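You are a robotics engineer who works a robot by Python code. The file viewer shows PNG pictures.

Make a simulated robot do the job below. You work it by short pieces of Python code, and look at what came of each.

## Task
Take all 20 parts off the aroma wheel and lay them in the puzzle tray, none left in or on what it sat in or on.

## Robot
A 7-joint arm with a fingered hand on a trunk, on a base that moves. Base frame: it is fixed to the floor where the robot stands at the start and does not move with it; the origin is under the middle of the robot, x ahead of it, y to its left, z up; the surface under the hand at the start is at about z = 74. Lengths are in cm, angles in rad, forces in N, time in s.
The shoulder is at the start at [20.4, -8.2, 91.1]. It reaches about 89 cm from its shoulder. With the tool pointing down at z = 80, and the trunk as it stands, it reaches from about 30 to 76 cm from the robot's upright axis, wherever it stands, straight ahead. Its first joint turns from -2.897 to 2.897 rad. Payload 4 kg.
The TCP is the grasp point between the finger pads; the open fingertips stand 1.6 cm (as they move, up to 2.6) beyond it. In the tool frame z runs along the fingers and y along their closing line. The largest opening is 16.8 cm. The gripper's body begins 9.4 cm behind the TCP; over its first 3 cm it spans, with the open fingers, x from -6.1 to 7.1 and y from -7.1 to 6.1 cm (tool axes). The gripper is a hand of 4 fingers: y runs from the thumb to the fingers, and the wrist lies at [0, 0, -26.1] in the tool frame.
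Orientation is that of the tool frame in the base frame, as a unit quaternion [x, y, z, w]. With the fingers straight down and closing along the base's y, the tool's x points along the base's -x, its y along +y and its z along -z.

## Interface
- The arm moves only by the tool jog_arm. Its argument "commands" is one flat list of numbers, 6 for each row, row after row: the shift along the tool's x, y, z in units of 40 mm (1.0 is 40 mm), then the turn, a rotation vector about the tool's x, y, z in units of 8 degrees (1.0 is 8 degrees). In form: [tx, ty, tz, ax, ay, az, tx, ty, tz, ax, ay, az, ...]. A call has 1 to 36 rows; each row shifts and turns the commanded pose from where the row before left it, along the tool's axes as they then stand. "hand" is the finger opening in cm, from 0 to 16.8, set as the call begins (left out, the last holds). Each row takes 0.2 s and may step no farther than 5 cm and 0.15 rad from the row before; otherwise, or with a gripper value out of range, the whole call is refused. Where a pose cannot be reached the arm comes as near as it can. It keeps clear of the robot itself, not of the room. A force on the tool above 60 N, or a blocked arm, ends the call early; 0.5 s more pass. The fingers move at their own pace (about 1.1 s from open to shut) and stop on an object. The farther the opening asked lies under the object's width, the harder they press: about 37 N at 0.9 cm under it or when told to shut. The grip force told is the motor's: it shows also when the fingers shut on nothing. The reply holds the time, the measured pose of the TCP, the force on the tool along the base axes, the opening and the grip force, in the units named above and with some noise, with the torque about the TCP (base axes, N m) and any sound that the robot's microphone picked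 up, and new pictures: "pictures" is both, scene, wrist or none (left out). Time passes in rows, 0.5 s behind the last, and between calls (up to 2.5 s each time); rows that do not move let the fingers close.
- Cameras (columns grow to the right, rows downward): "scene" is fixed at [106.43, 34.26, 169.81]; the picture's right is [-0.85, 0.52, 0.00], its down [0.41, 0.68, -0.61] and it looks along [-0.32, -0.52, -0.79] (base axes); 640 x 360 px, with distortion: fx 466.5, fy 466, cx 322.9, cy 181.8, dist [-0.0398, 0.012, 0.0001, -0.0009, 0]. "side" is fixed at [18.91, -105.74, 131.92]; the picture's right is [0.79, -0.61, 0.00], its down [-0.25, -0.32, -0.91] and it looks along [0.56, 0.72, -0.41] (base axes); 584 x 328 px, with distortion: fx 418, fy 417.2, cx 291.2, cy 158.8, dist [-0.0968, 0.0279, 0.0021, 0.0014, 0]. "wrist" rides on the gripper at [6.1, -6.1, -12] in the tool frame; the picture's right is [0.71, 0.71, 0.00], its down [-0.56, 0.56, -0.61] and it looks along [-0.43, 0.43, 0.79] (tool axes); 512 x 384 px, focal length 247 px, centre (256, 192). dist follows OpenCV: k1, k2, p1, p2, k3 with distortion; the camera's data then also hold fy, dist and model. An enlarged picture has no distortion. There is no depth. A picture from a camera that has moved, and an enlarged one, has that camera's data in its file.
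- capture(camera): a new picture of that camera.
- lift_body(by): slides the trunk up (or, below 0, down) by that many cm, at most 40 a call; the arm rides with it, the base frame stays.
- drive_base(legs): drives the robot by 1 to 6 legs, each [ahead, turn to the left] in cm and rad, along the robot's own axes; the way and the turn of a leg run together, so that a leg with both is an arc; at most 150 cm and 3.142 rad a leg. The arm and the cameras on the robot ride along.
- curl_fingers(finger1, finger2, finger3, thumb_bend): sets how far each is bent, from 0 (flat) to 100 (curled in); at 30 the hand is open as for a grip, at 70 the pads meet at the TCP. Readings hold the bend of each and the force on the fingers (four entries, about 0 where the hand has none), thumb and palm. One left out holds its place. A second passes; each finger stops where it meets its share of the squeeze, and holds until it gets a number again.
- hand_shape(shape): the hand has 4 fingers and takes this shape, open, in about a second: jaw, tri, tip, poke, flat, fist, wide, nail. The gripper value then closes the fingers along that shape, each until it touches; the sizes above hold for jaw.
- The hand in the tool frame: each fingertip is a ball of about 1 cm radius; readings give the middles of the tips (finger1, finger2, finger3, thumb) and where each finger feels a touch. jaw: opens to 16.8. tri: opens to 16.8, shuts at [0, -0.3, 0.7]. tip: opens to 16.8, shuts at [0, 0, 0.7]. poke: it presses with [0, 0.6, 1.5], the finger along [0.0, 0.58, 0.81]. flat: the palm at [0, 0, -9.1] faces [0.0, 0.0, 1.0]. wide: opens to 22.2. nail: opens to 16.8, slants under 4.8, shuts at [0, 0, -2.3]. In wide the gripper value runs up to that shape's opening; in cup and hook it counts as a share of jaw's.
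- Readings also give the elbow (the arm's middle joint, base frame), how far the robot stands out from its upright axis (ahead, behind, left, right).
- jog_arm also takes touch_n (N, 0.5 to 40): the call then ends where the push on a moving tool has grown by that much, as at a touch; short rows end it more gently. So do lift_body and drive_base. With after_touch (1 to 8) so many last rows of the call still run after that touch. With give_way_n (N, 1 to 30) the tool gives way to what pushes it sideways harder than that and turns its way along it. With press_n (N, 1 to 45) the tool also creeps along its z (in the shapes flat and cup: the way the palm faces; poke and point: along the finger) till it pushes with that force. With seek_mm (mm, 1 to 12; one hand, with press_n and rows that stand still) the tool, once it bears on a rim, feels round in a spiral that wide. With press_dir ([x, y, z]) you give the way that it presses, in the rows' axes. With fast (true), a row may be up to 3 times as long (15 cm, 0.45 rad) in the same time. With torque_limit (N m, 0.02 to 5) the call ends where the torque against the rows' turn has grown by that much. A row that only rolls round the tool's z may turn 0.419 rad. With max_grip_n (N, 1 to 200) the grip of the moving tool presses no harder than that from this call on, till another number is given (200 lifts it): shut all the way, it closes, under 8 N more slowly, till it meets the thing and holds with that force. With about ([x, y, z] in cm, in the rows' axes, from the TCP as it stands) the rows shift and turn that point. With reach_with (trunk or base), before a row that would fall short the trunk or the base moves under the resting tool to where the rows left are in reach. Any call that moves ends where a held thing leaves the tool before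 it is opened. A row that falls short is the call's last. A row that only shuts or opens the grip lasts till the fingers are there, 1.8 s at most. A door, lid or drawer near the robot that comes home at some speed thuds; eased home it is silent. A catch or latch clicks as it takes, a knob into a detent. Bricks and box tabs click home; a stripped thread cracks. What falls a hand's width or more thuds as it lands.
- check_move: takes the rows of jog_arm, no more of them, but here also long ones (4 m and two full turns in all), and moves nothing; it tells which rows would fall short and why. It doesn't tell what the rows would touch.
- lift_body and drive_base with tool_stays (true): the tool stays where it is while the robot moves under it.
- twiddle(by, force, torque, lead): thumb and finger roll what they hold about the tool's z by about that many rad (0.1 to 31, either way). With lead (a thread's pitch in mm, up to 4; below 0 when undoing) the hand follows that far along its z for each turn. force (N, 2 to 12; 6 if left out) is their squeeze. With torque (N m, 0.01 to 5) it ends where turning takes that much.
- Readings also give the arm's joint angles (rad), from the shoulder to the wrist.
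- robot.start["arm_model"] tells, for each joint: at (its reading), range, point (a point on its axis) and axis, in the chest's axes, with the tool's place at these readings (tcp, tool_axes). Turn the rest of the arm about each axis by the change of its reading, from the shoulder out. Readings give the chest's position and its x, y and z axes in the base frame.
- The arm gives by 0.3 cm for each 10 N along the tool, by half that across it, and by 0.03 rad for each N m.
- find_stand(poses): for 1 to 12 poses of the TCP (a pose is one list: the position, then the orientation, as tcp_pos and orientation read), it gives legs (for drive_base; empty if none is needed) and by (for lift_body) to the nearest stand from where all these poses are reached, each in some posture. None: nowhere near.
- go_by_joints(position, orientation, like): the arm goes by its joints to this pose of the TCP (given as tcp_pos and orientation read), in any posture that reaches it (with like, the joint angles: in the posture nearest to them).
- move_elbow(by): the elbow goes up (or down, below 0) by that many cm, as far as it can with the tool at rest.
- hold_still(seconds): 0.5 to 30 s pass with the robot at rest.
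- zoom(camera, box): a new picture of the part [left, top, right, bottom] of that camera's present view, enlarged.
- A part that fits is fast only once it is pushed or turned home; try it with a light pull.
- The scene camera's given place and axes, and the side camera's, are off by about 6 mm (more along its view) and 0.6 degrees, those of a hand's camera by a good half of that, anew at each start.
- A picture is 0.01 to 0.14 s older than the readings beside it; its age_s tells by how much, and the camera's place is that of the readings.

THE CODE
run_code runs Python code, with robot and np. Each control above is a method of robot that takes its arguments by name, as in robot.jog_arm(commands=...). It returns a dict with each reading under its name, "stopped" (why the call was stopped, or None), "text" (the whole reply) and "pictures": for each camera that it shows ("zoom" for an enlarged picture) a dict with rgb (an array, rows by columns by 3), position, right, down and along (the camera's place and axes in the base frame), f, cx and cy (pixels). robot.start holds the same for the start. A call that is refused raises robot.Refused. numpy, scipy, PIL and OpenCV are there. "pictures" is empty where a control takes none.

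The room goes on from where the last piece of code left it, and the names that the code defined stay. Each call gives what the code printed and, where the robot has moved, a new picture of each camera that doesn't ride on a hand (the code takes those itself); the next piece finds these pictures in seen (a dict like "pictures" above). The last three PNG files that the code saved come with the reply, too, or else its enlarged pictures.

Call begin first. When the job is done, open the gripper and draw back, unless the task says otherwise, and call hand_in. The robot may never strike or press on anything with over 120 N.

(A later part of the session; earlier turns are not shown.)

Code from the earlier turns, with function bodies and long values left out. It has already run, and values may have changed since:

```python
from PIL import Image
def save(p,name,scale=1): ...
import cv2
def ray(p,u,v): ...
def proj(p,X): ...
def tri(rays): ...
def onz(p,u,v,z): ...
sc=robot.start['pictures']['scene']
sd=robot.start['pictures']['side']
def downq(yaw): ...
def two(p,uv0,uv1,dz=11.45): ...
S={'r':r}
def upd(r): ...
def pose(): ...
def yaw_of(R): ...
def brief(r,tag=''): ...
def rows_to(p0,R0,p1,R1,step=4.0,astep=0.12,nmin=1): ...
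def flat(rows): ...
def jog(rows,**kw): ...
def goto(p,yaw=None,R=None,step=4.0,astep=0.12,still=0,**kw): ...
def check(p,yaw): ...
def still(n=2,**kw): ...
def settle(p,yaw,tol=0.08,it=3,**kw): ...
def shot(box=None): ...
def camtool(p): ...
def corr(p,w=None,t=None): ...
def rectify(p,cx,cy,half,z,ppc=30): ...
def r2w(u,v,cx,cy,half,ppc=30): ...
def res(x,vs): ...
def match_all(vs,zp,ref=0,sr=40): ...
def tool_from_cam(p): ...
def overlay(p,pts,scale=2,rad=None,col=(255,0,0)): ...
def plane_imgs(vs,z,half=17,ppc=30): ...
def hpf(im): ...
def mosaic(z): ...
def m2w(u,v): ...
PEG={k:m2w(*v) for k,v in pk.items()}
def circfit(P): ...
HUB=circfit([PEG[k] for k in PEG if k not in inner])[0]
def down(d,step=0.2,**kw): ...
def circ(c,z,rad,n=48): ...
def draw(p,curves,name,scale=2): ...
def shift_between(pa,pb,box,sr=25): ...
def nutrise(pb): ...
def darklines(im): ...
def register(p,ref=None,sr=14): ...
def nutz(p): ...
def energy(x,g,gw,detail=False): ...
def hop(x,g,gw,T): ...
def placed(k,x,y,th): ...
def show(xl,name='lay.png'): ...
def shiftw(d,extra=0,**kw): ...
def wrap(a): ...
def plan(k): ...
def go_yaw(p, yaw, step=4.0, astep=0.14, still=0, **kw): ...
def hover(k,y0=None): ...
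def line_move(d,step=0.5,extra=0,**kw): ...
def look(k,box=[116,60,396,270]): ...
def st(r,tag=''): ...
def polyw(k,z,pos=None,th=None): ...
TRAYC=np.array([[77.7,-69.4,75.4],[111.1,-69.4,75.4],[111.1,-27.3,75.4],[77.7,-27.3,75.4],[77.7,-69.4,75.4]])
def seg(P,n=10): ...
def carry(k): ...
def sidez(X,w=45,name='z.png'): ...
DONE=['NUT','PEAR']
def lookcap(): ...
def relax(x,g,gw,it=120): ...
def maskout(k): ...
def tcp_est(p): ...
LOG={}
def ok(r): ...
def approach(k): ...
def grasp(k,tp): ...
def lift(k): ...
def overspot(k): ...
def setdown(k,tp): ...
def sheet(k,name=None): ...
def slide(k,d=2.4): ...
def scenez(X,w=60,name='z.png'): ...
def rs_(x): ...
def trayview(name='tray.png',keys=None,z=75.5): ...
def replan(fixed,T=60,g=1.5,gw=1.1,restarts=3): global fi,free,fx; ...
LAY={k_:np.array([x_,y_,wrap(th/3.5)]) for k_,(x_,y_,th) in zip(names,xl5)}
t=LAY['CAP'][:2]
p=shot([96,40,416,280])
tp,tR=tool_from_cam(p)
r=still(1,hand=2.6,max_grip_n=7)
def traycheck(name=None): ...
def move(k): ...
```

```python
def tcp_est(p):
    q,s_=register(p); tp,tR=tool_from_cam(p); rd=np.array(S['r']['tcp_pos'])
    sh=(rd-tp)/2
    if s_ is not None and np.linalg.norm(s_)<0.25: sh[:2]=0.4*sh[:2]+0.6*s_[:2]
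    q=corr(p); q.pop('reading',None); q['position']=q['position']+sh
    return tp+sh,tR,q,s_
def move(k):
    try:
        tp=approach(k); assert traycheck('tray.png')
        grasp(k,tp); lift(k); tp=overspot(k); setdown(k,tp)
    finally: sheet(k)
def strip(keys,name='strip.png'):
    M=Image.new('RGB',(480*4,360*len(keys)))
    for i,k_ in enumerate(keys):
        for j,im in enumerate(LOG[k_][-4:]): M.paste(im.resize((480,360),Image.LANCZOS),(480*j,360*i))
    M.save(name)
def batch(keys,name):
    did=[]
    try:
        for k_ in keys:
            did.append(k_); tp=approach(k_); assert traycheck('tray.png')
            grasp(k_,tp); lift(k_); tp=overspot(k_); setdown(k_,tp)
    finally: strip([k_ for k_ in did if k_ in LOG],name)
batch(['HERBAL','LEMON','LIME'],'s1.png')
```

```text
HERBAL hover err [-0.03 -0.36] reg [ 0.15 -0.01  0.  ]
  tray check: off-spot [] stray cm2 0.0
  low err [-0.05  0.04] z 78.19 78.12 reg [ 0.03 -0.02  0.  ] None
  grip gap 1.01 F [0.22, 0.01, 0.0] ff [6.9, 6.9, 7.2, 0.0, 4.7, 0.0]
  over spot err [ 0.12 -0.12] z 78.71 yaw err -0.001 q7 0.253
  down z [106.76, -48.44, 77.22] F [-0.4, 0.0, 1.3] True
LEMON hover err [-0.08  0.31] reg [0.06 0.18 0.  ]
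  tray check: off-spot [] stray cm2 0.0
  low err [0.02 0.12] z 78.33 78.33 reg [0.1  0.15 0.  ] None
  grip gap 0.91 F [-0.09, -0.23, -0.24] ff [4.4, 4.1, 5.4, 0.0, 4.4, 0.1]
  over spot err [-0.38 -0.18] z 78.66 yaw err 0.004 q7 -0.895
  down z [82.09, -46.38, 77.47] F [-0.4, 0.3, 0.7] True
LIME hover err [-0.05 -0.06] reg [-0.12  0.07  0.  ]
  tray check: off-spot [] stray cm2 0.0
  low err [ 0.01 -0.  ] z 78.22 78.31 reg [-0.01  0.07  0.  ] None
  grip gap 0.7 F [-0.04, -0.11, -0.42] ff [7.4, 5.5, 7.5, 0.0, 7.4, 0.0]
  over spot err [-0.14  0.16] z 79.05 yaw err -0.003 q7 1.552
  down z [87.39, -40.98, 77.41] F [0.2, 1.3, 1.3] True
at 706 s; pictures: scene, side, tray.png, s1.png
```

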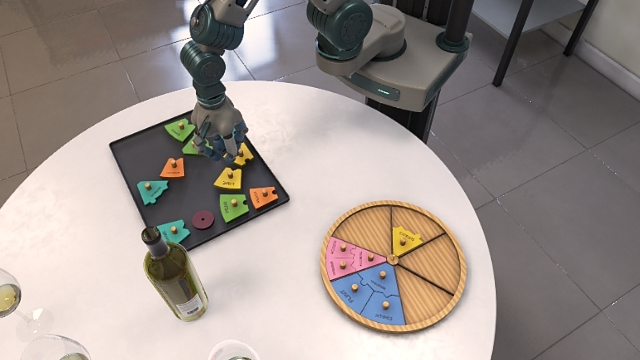

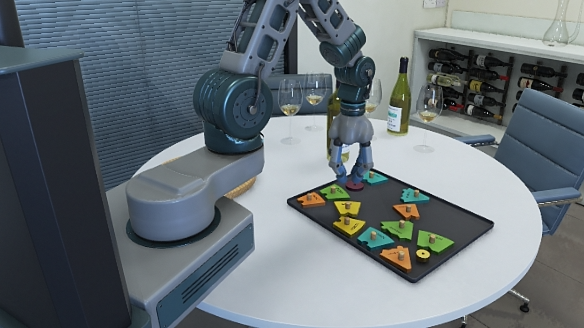

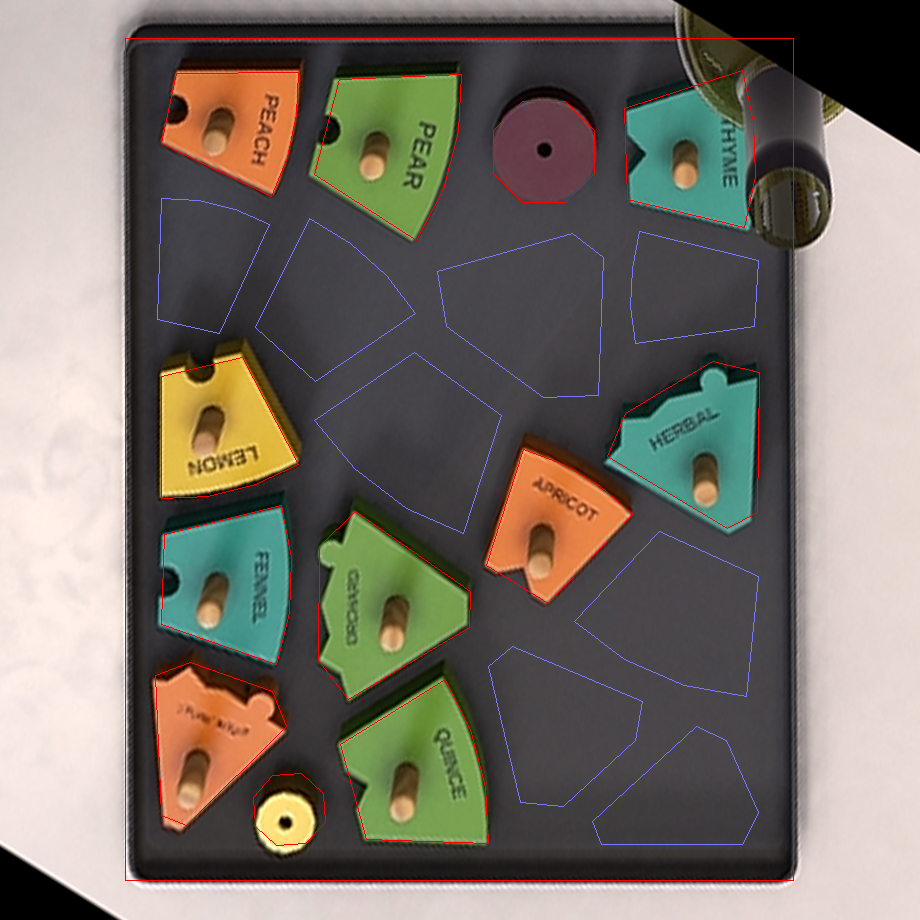

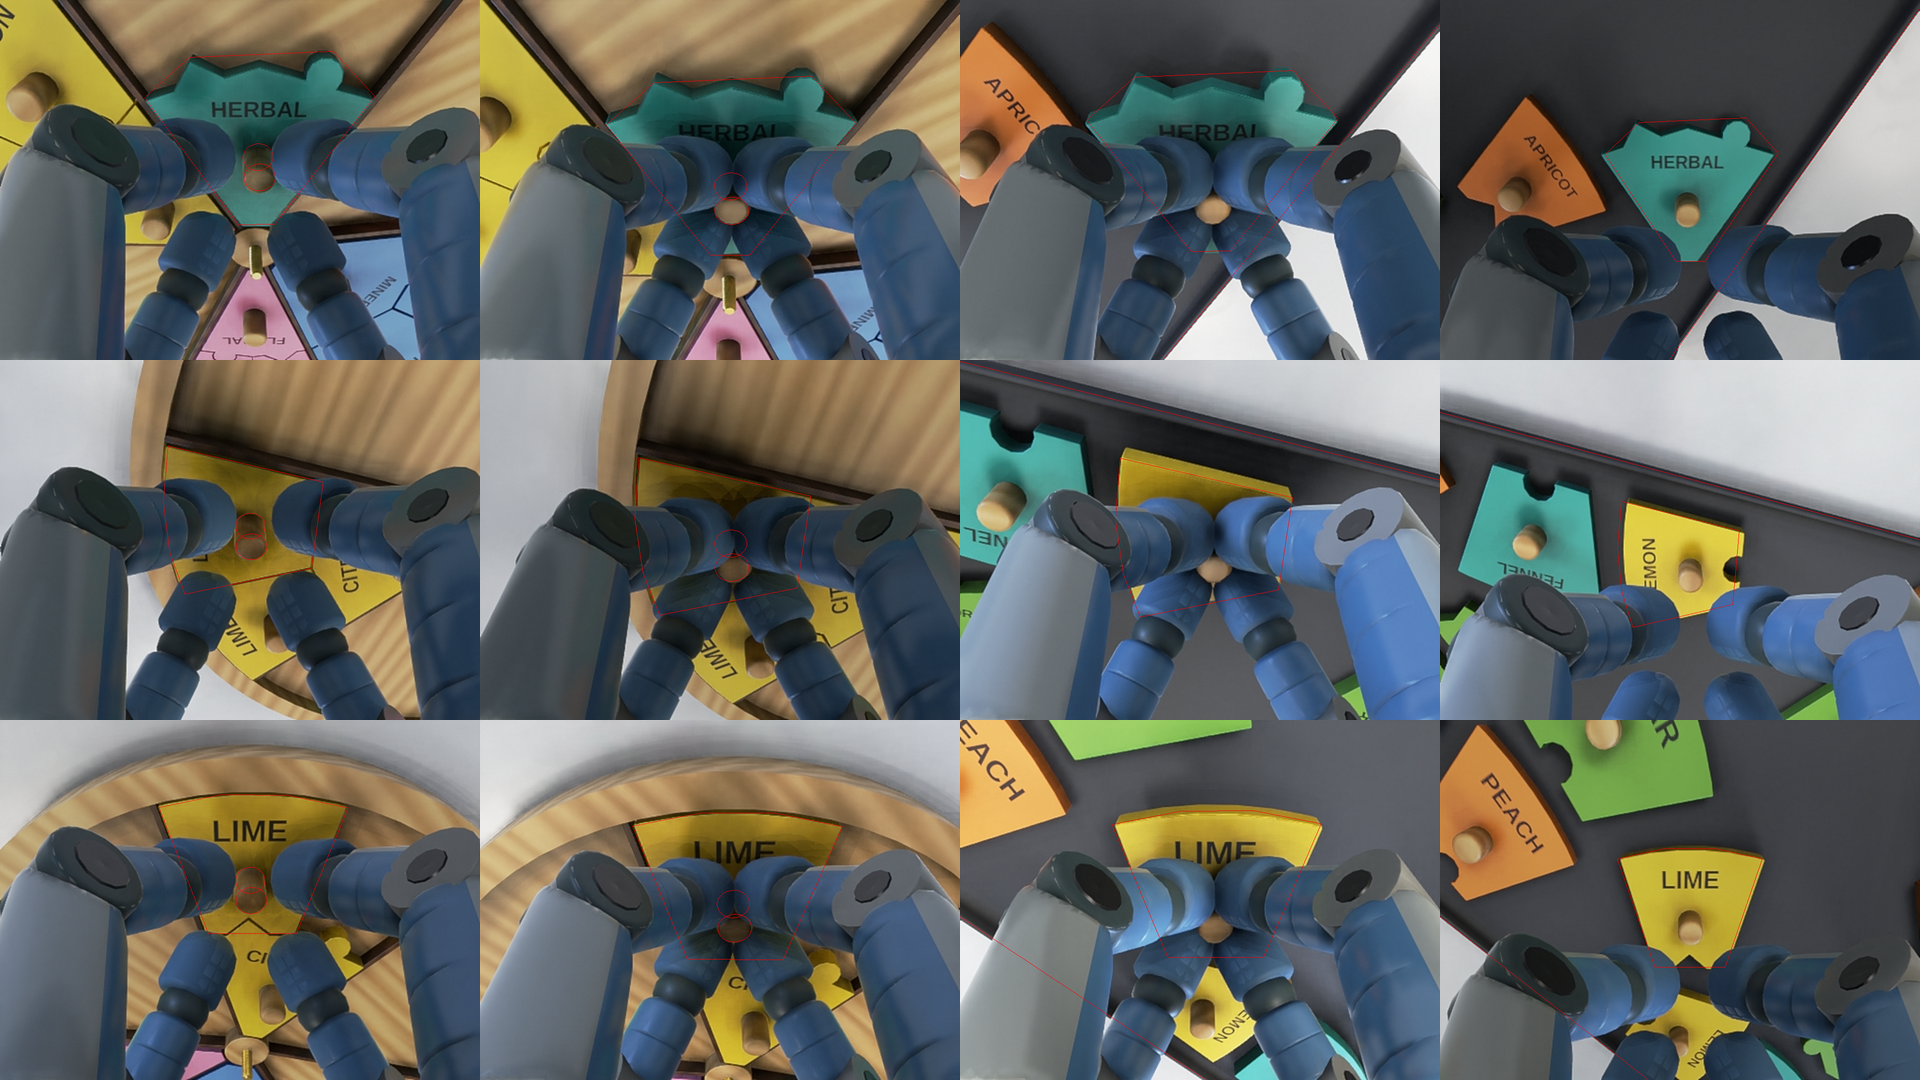

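```python
batch(['CITRUS','ACACIA','JASMINE'],'s2.png')
```

```text
CITRUS hover err [ 0.02 -0.14] reg [ 0.06 -0.07  0.  ]
  tray check: off-spot [] stray cm2 0.0
  low err [0.12 0.03] z 78.26 78.31 reg [ 0.08 -0.04  0.  ] None
  grip gap 0.8 F [-0.69, 0.15, 0.14] ff [7.4, 5.5, 7.4, 0.0, 7.3, 0.0]
  over spot err [-0.07  0.02] z 79.1 yaw err -0.003 q7 -1.676
  down z [98.61, -60.63, 77.31] F [0.9, -0.6, 1.0] True
ACACIA hover err [-0.02  0.08] reg [-0.09  0.07  0.  ]
  tray check: off-spot [] stray cm2 0.0
  low err [-0.04  0.12] z 78.23 78.23 reg [-0.17  0.09  0.  ] None
  grip gap 0.89 F [-0.06, -1.26, 0.19] ff [3.7, 3.7, 4.2, 0.0, 5.9, 0.0]
  over spot err [-0.1  -0.16] z 78.74 yaw err -0.003 q7 0.909
  down z [106.57, -39.73, 77.33] F [-0.6, 0.4, 1.3] True
JASMINE hover err [-0.15 -0.19] reg [-0.06 -0.04  0.  ]
  tray check: off-spot [] stray cm2 0.0
  low err [-0.02  0.08] z 78.26 78.32 reg [-0.17 -0.1   0.  ] None
  grip gap 0.67 F [-0.11, -0.12, 0.3] ff [3.3, 6.5, 5.2, 0.1, 6.5, 0.1]
  over spot err [0.02 0.11] z 78.89 yaw err 0.003 q7 -1.765
  down z [81.33, -38.95, 77.42] F [0.0, -0.6, 1.2] True
at 782 s; pictures: scene, side, tray.png, s2.png
```

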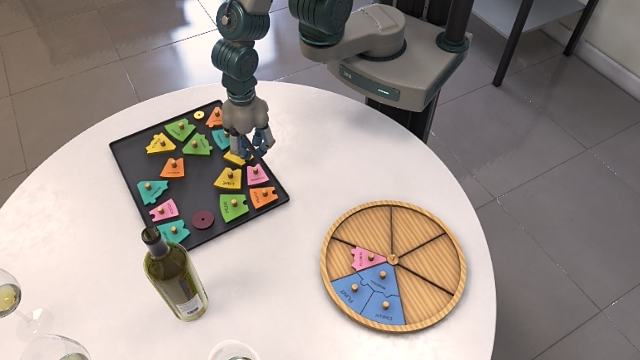

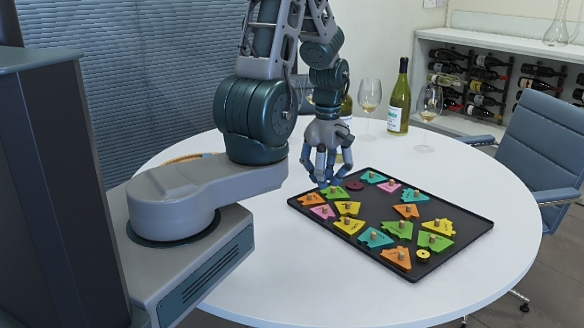

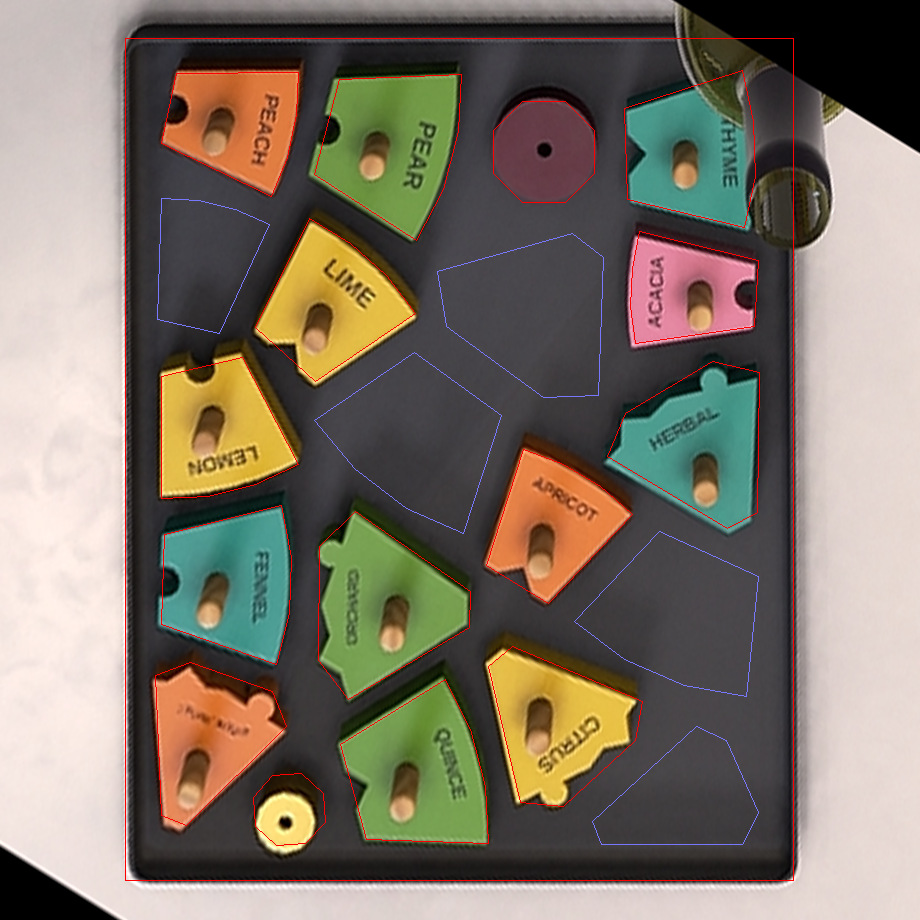

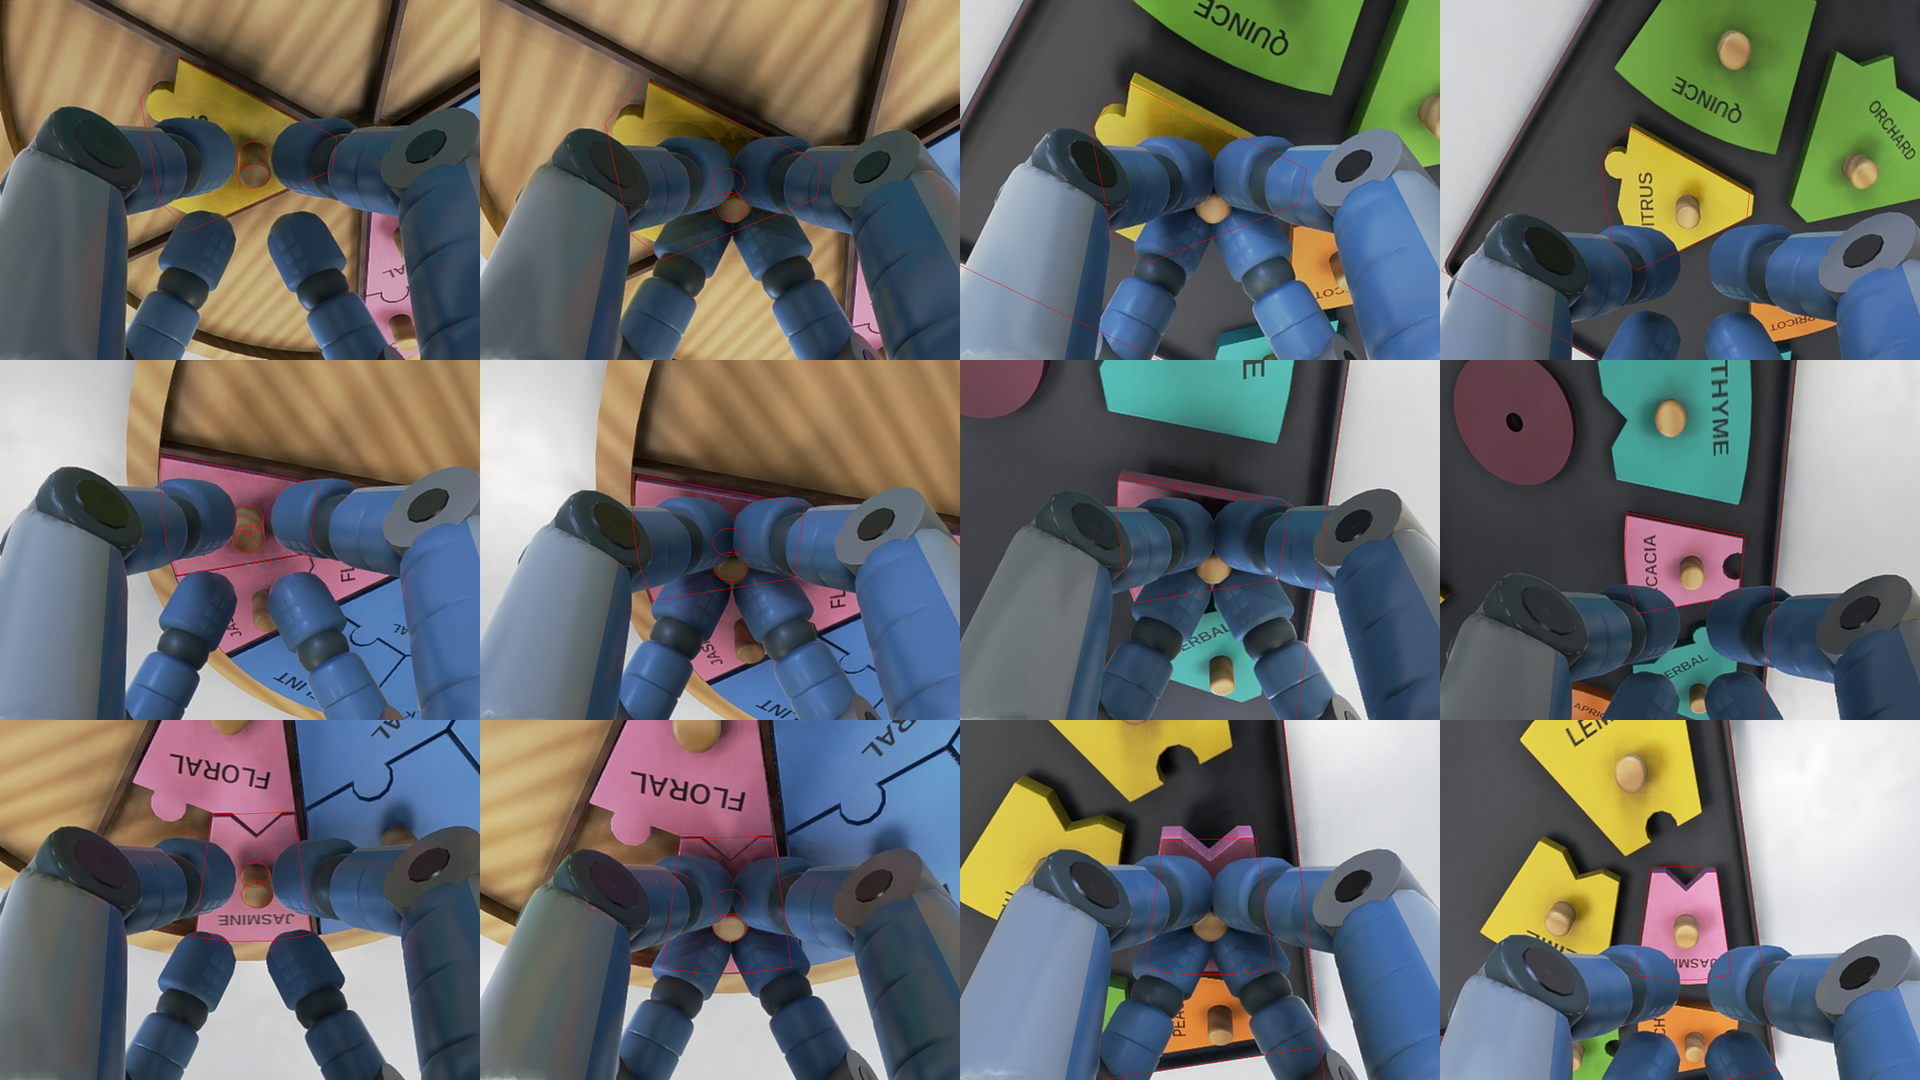

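```python
batch(['FLORAL','FLINT'],'s3.png')
```

```text
FLORAL hover err [-0.4 -0.1] reg [ 0.04 -0.04  0.  ]
  tray check: off-spot [] stray cm2 0.0
  low err [-0.01 -0.06] z 78.04 78.07 reg [-0.01 -0.03  0.  ] None
  grip gap 1.26 F [0.18, 0.13, 0.07] ff [6.8, 5.1, 5.9, 0.0, 3.4, 0.0]
  over spot err [-0.15  0.06] z 78.74 yaw err -0.0 q7 -1.431
  down z [104.43, -65.81, 77.13] F [0.3, -0.1, 1.0] True
FLINT hover err [-0.37 -0.05] reg [-0.09 -0.09  0.  ]
  tray check: off-spot [] stray cm2 0.0
  low err [0.13 0.04] z 78.31 78.31 reg [-0.08 -0.26  0.  ] None
  grip gap 0.76 F [-0.7, -0.12, 0.21] ff [5.2, 4.4, 3.6, 0.0, 5.8, 0.0]
  over spot err [ 0.21 -0.21] z 78.89 yaw err -0.001 q7 1.026
  down z [105.77, -55.85, 77.46] F [-0.7, 0.0, -0.3] True
at 838 s; pictures: scene, side, tray.png, s3.png
```

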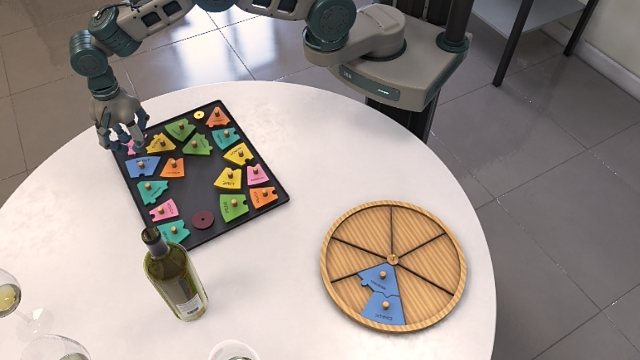

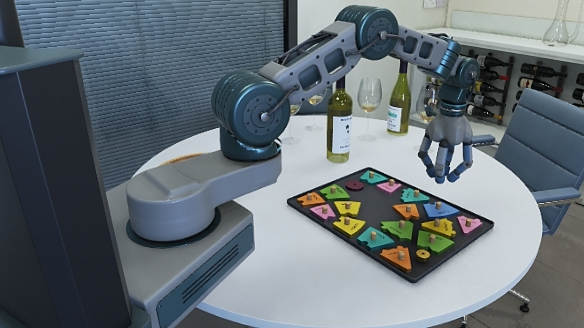

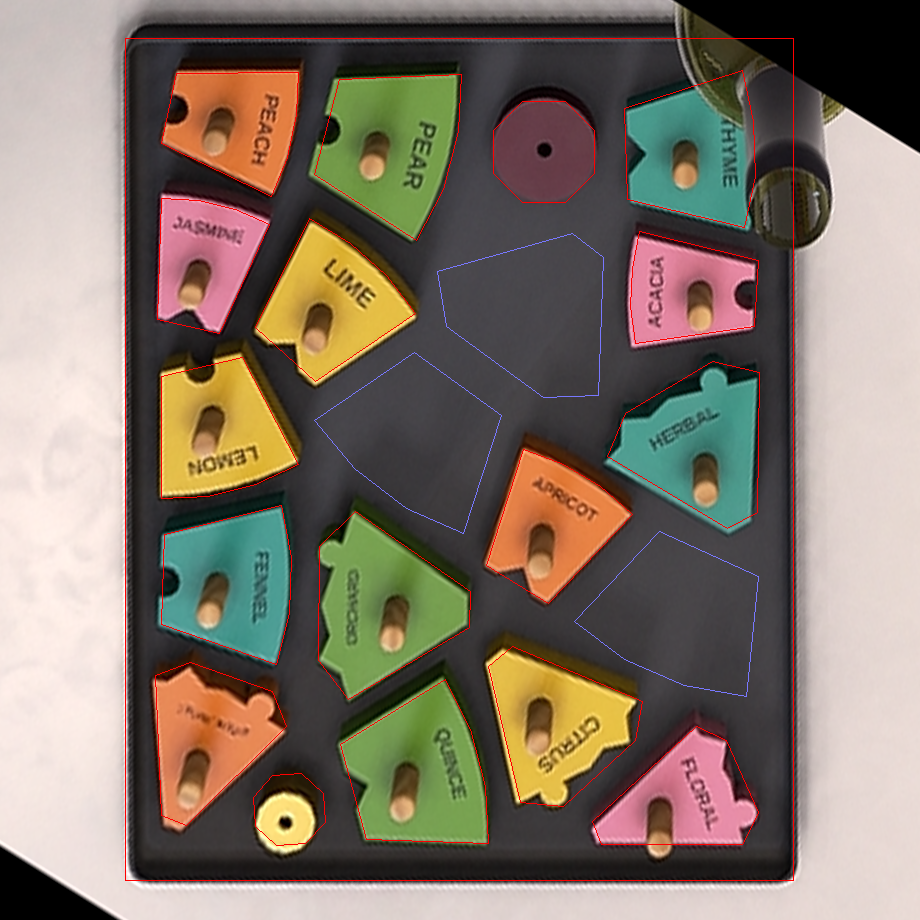

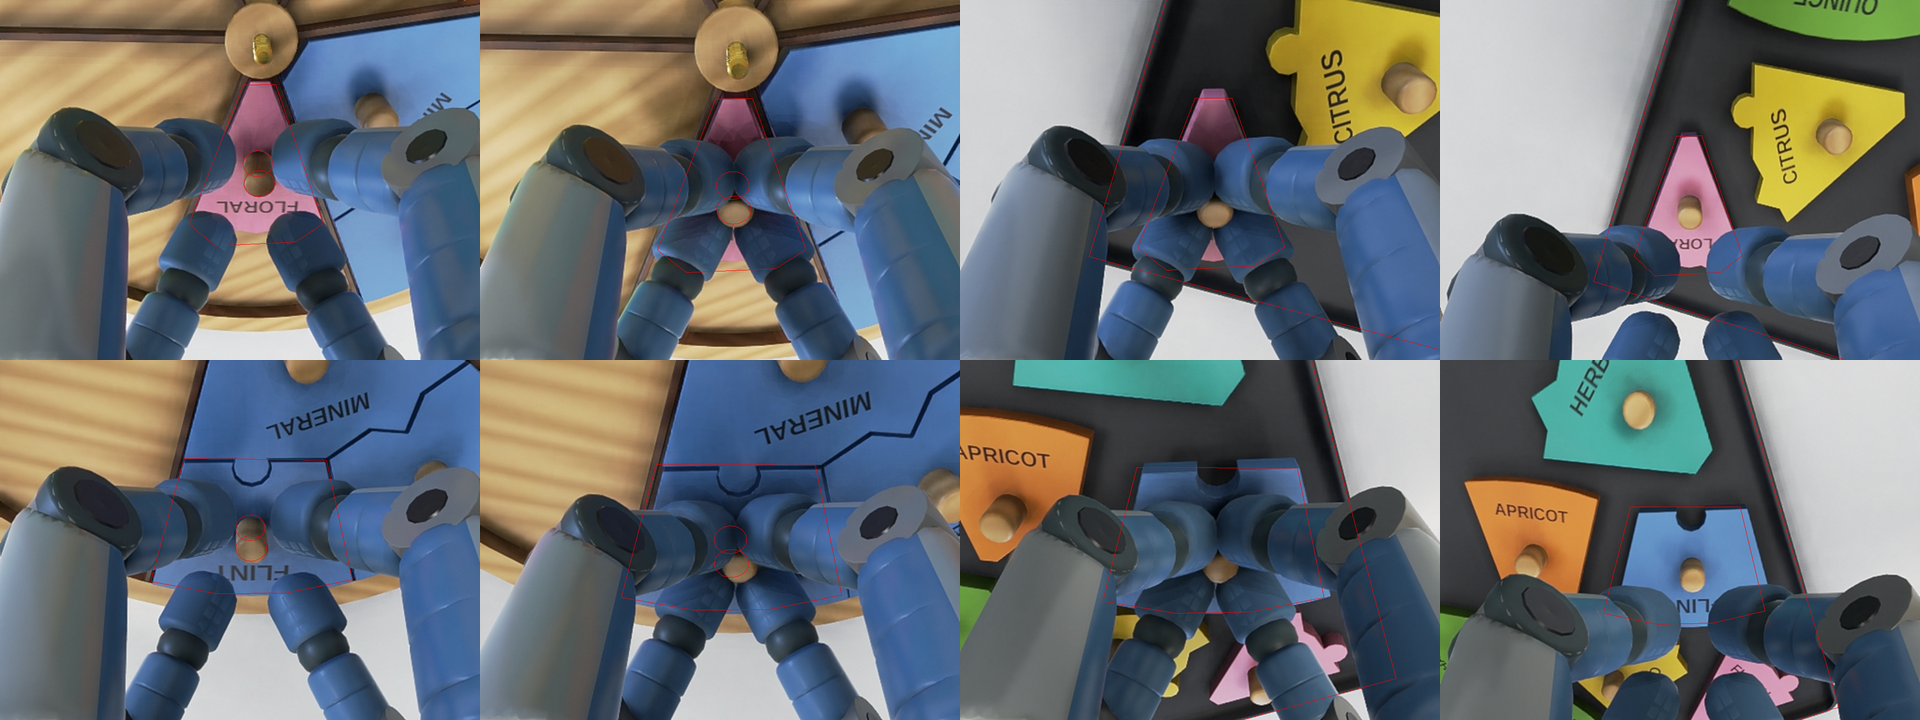

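```python
batch(['CHALK','MINERAL'],'s4.png')
r=ok(go_yaw([92,-42,95],-1.0)); r=ok(go_yaw([68,-24,100],-0.3)); brief(r)
print(len(DONE),traycheck('tray.png'))
scenez([*HUB,76],150,'z.png');
```

```text
CHALK hover err [ 0.22 -0.23] reg [ 0.06 -0.13  0.  ]
  tray check: off-spot [] stray cm2 0.0
  low err [ 0.11 -0.03] z 78.32 78.37 reg [-0.03 -0.08  0.  ] None
  grip gap 0.71 F [-1.39, -0.63, 0.14] ff [6.5, 5.3, 3.3, 0.0, 5.8, 0.0]
  over spot err [-0.13  0.2 ] z 78.89 yaw err -0.002 q7 1.318
  down z [92.61, -46.94, 77.38] F [0.0, -0.2, 1.3] True
MINERAL hover err [-0.06 -0.04] reg [-0.15 -0.27  0.  ]
  tray check: off-spot [] stray cm2 0.0
  low err [ 0.04 -0.08] z 78.36 78.32 reg [-0.13 -0.1   0.  ] None
  grip gap 0.65 F [0.07, 0.23, 0.14] ff [6.0, 7.0, 4.1, 0.0, 7.2, 0.0]
  over spot err [-0.53 -0.02] z 79.17 yaw err 0.003 q7 -0.035
  down z [98.56, -40.48, 77.37] F [-0.1, -0.4, 1.4] True
 t 897.4 p [68.04, -23.89, 100.62] yaw -0.301 tilt [-0.002, 0.0] F [-0.1, -0.6, -0.1] gap 2.1 grip 0.0 stop None
  tray check: off-spot [] stray cm2 0.0
20 True
at 897 s; pictures: scene, side, s4.png, tray.png, z.png
```

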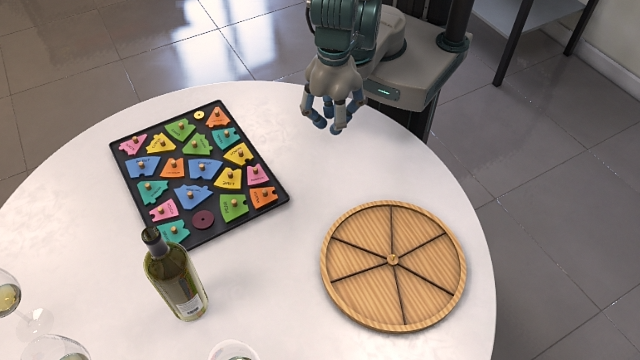

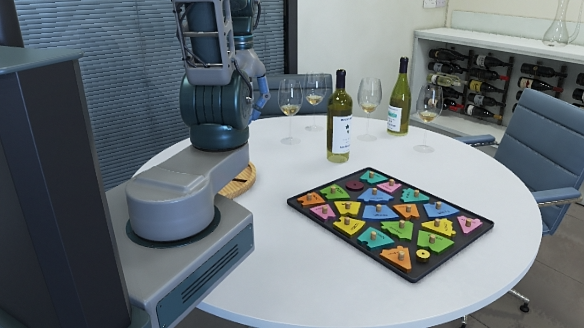

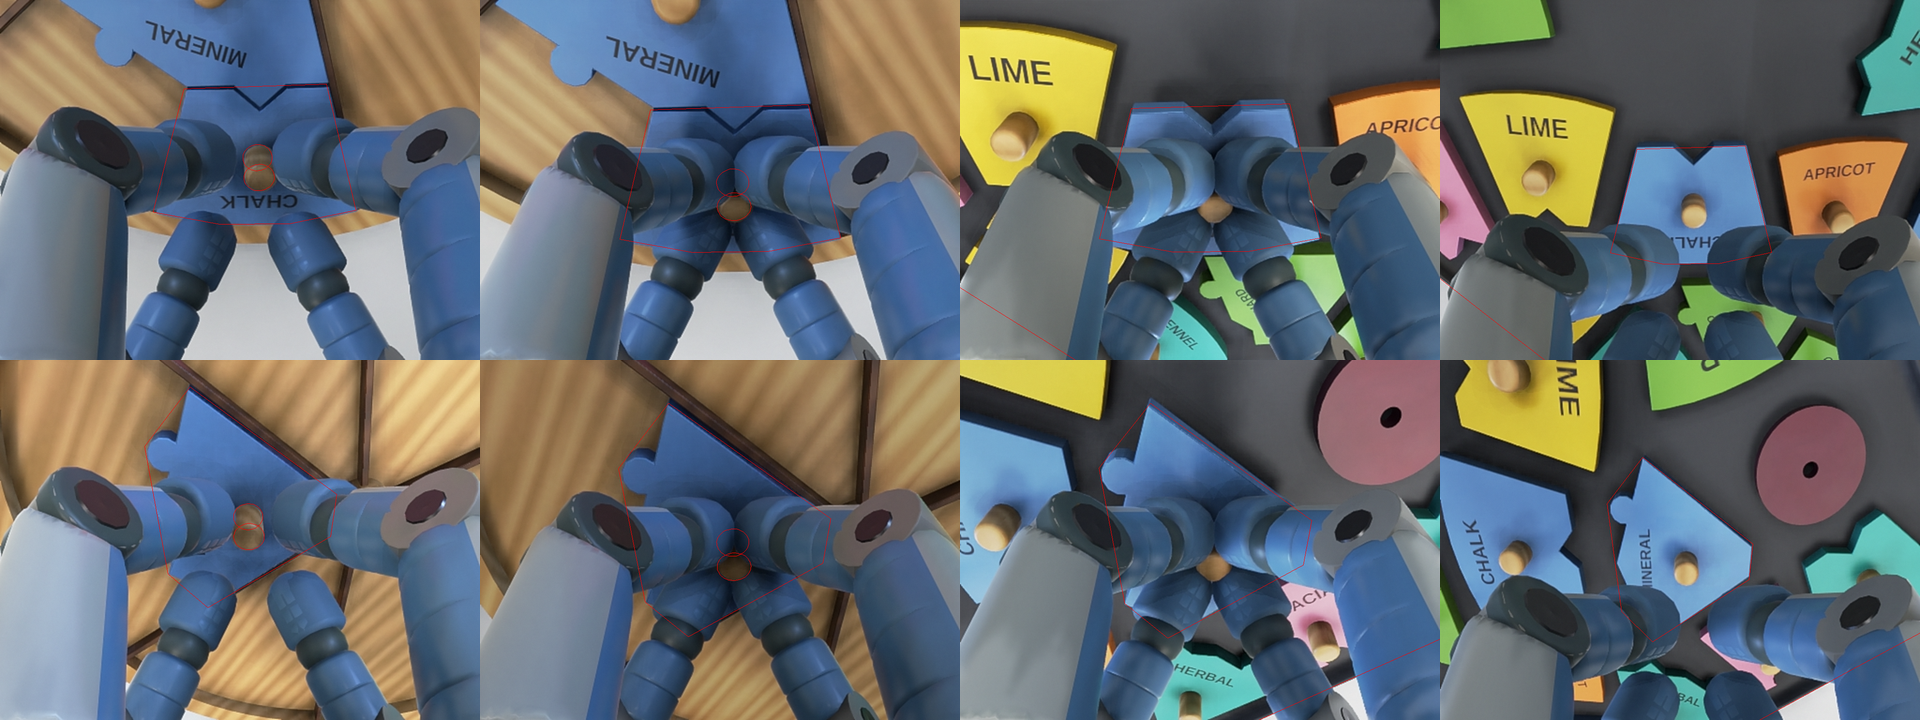

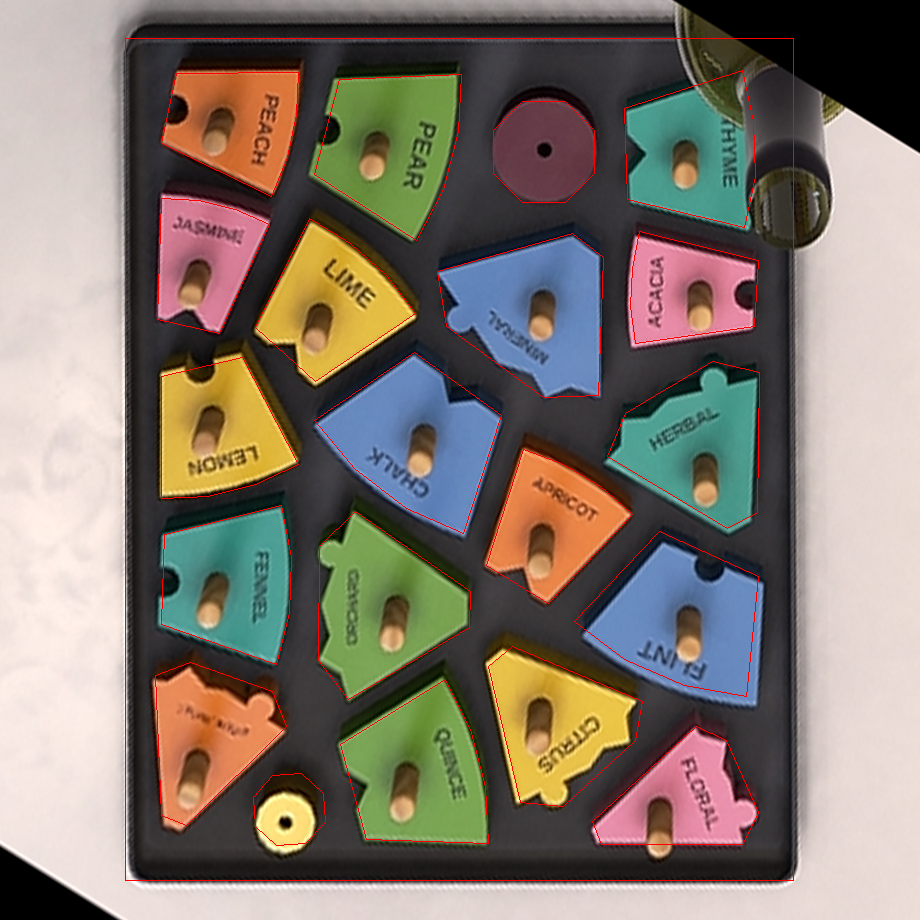

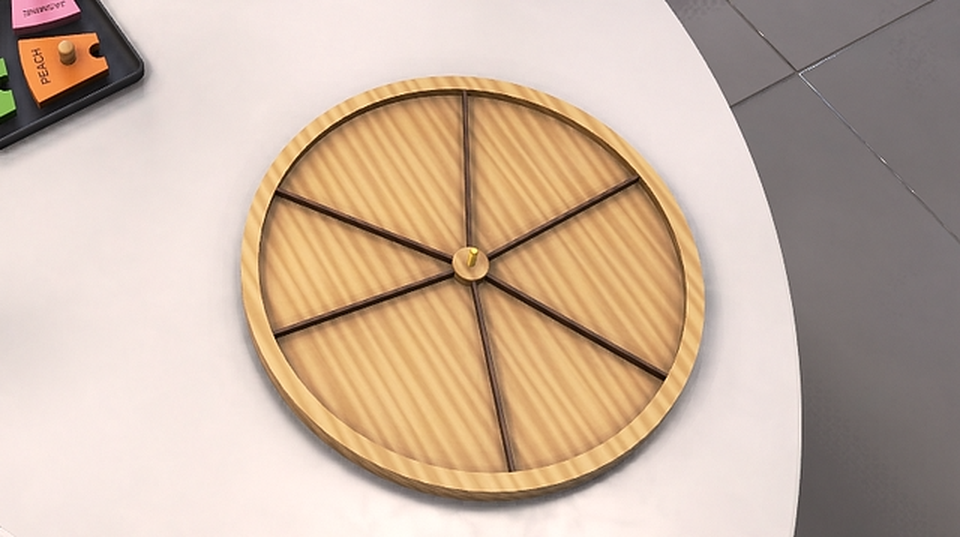

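```python
r=ok(go_yaw([66,-30,108],0.2,hand=16.8)); r=ok(still(4))
r=upd(robot.drive_base(legs=[[-15,0]])); brief(r)
r=upd(robot.hold_still(seconds=10)); brief(r)
print(traycheck(None))
a=robot.zoom(camera='side',box=[280,155,500,290])['pictures']['zoom']; save(a,'z.png',2)
now=robot.capture(camera='side')['pictures']['side']['rgb']; now2=robot.capture(camera='scene')['pictures']['scene']['rgb']
Image.fromarray(np.vstack([np.hstack([sd['rgb'][40:180,260:470],now[40:180,260:470]]),np.hstack([sc['rgb'][220:360,0:210],now2[220:360,0:210]]),np.hstack([sc['rgb'][195:335,290:500],now2[195:335,290:500]])])).resize((1050,1050),Image.LANCZOS).save('cmp.png')
```

```text
t 901.3 p [52.35, -36.3, 108.26] yaw 0.198 tilt [-0.002, -0.004] F [-0.7, -0.6, 0.0] gap 16.74 grip 0.1 stop None
 t 911.3 p [52.35, -36.1, 108.16] yaw 0.198 tilt [-0.002, -0.004] F [0.0, -0.4, 0.5] gap 16.74 grip 0.0 stop None
  tray check: off-spot [] stray cm2 0.0
True
at 911 s; pictures: scene, side, z.png, cmp.png
```

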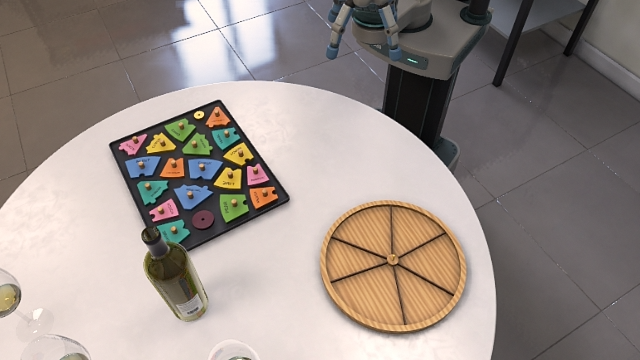

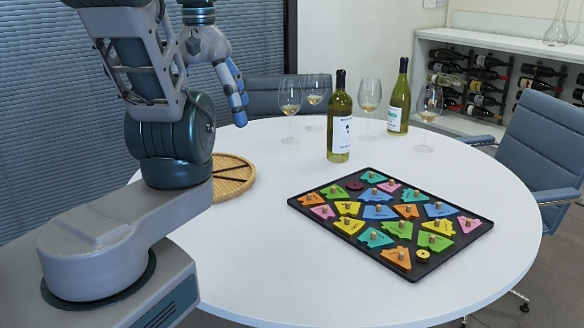

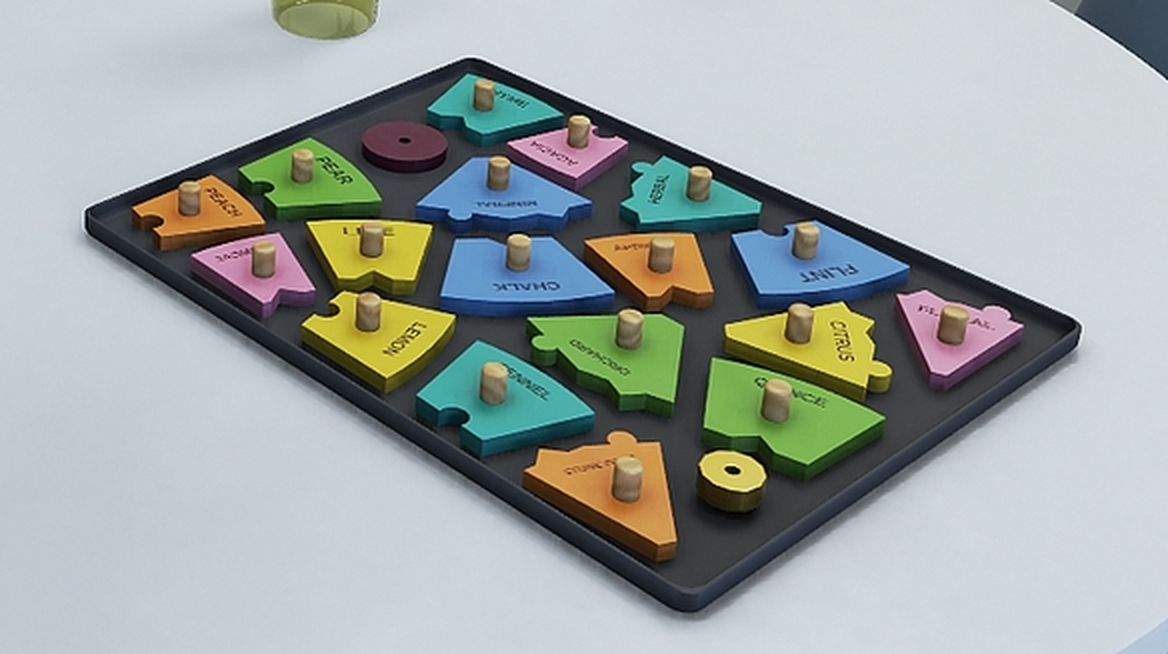

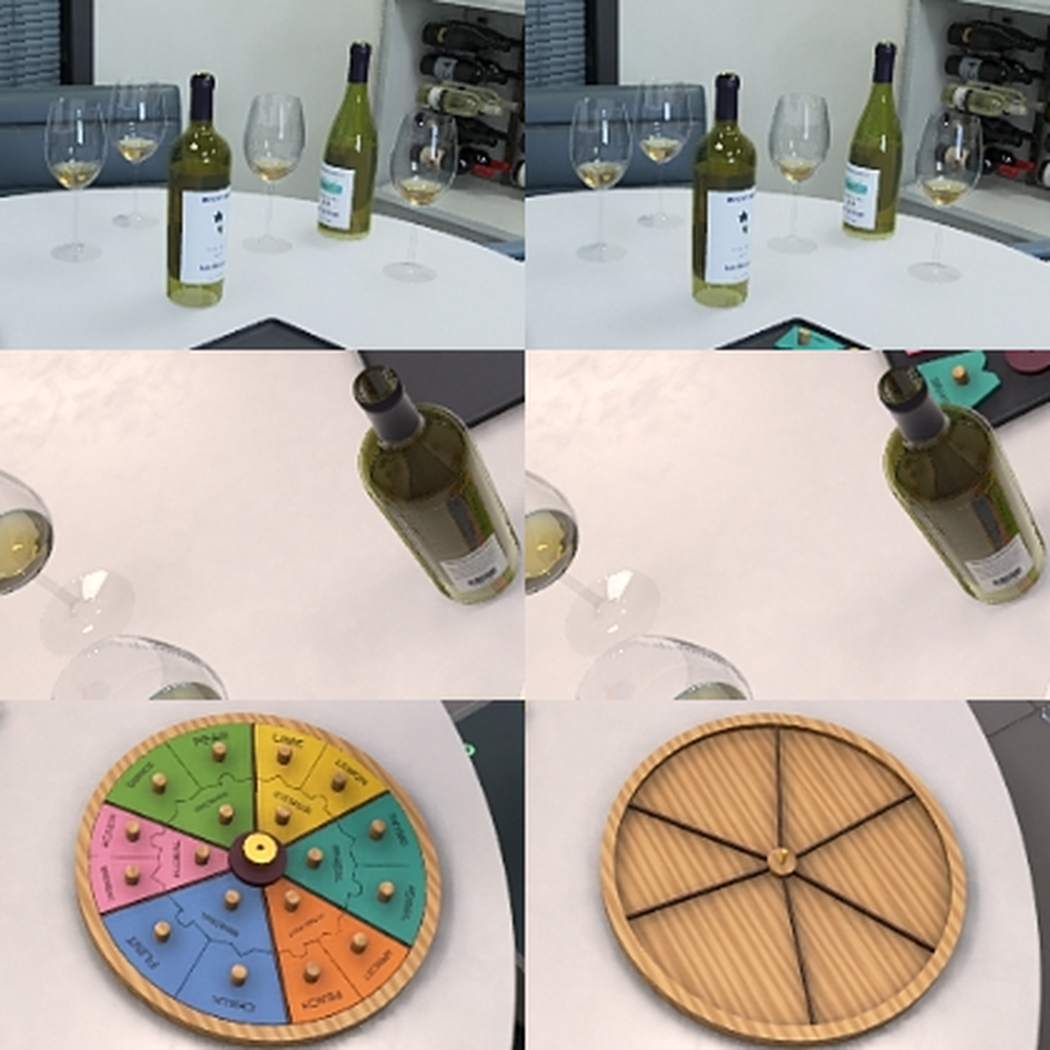

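Request:
hand_in()

```text
Handed in.
```

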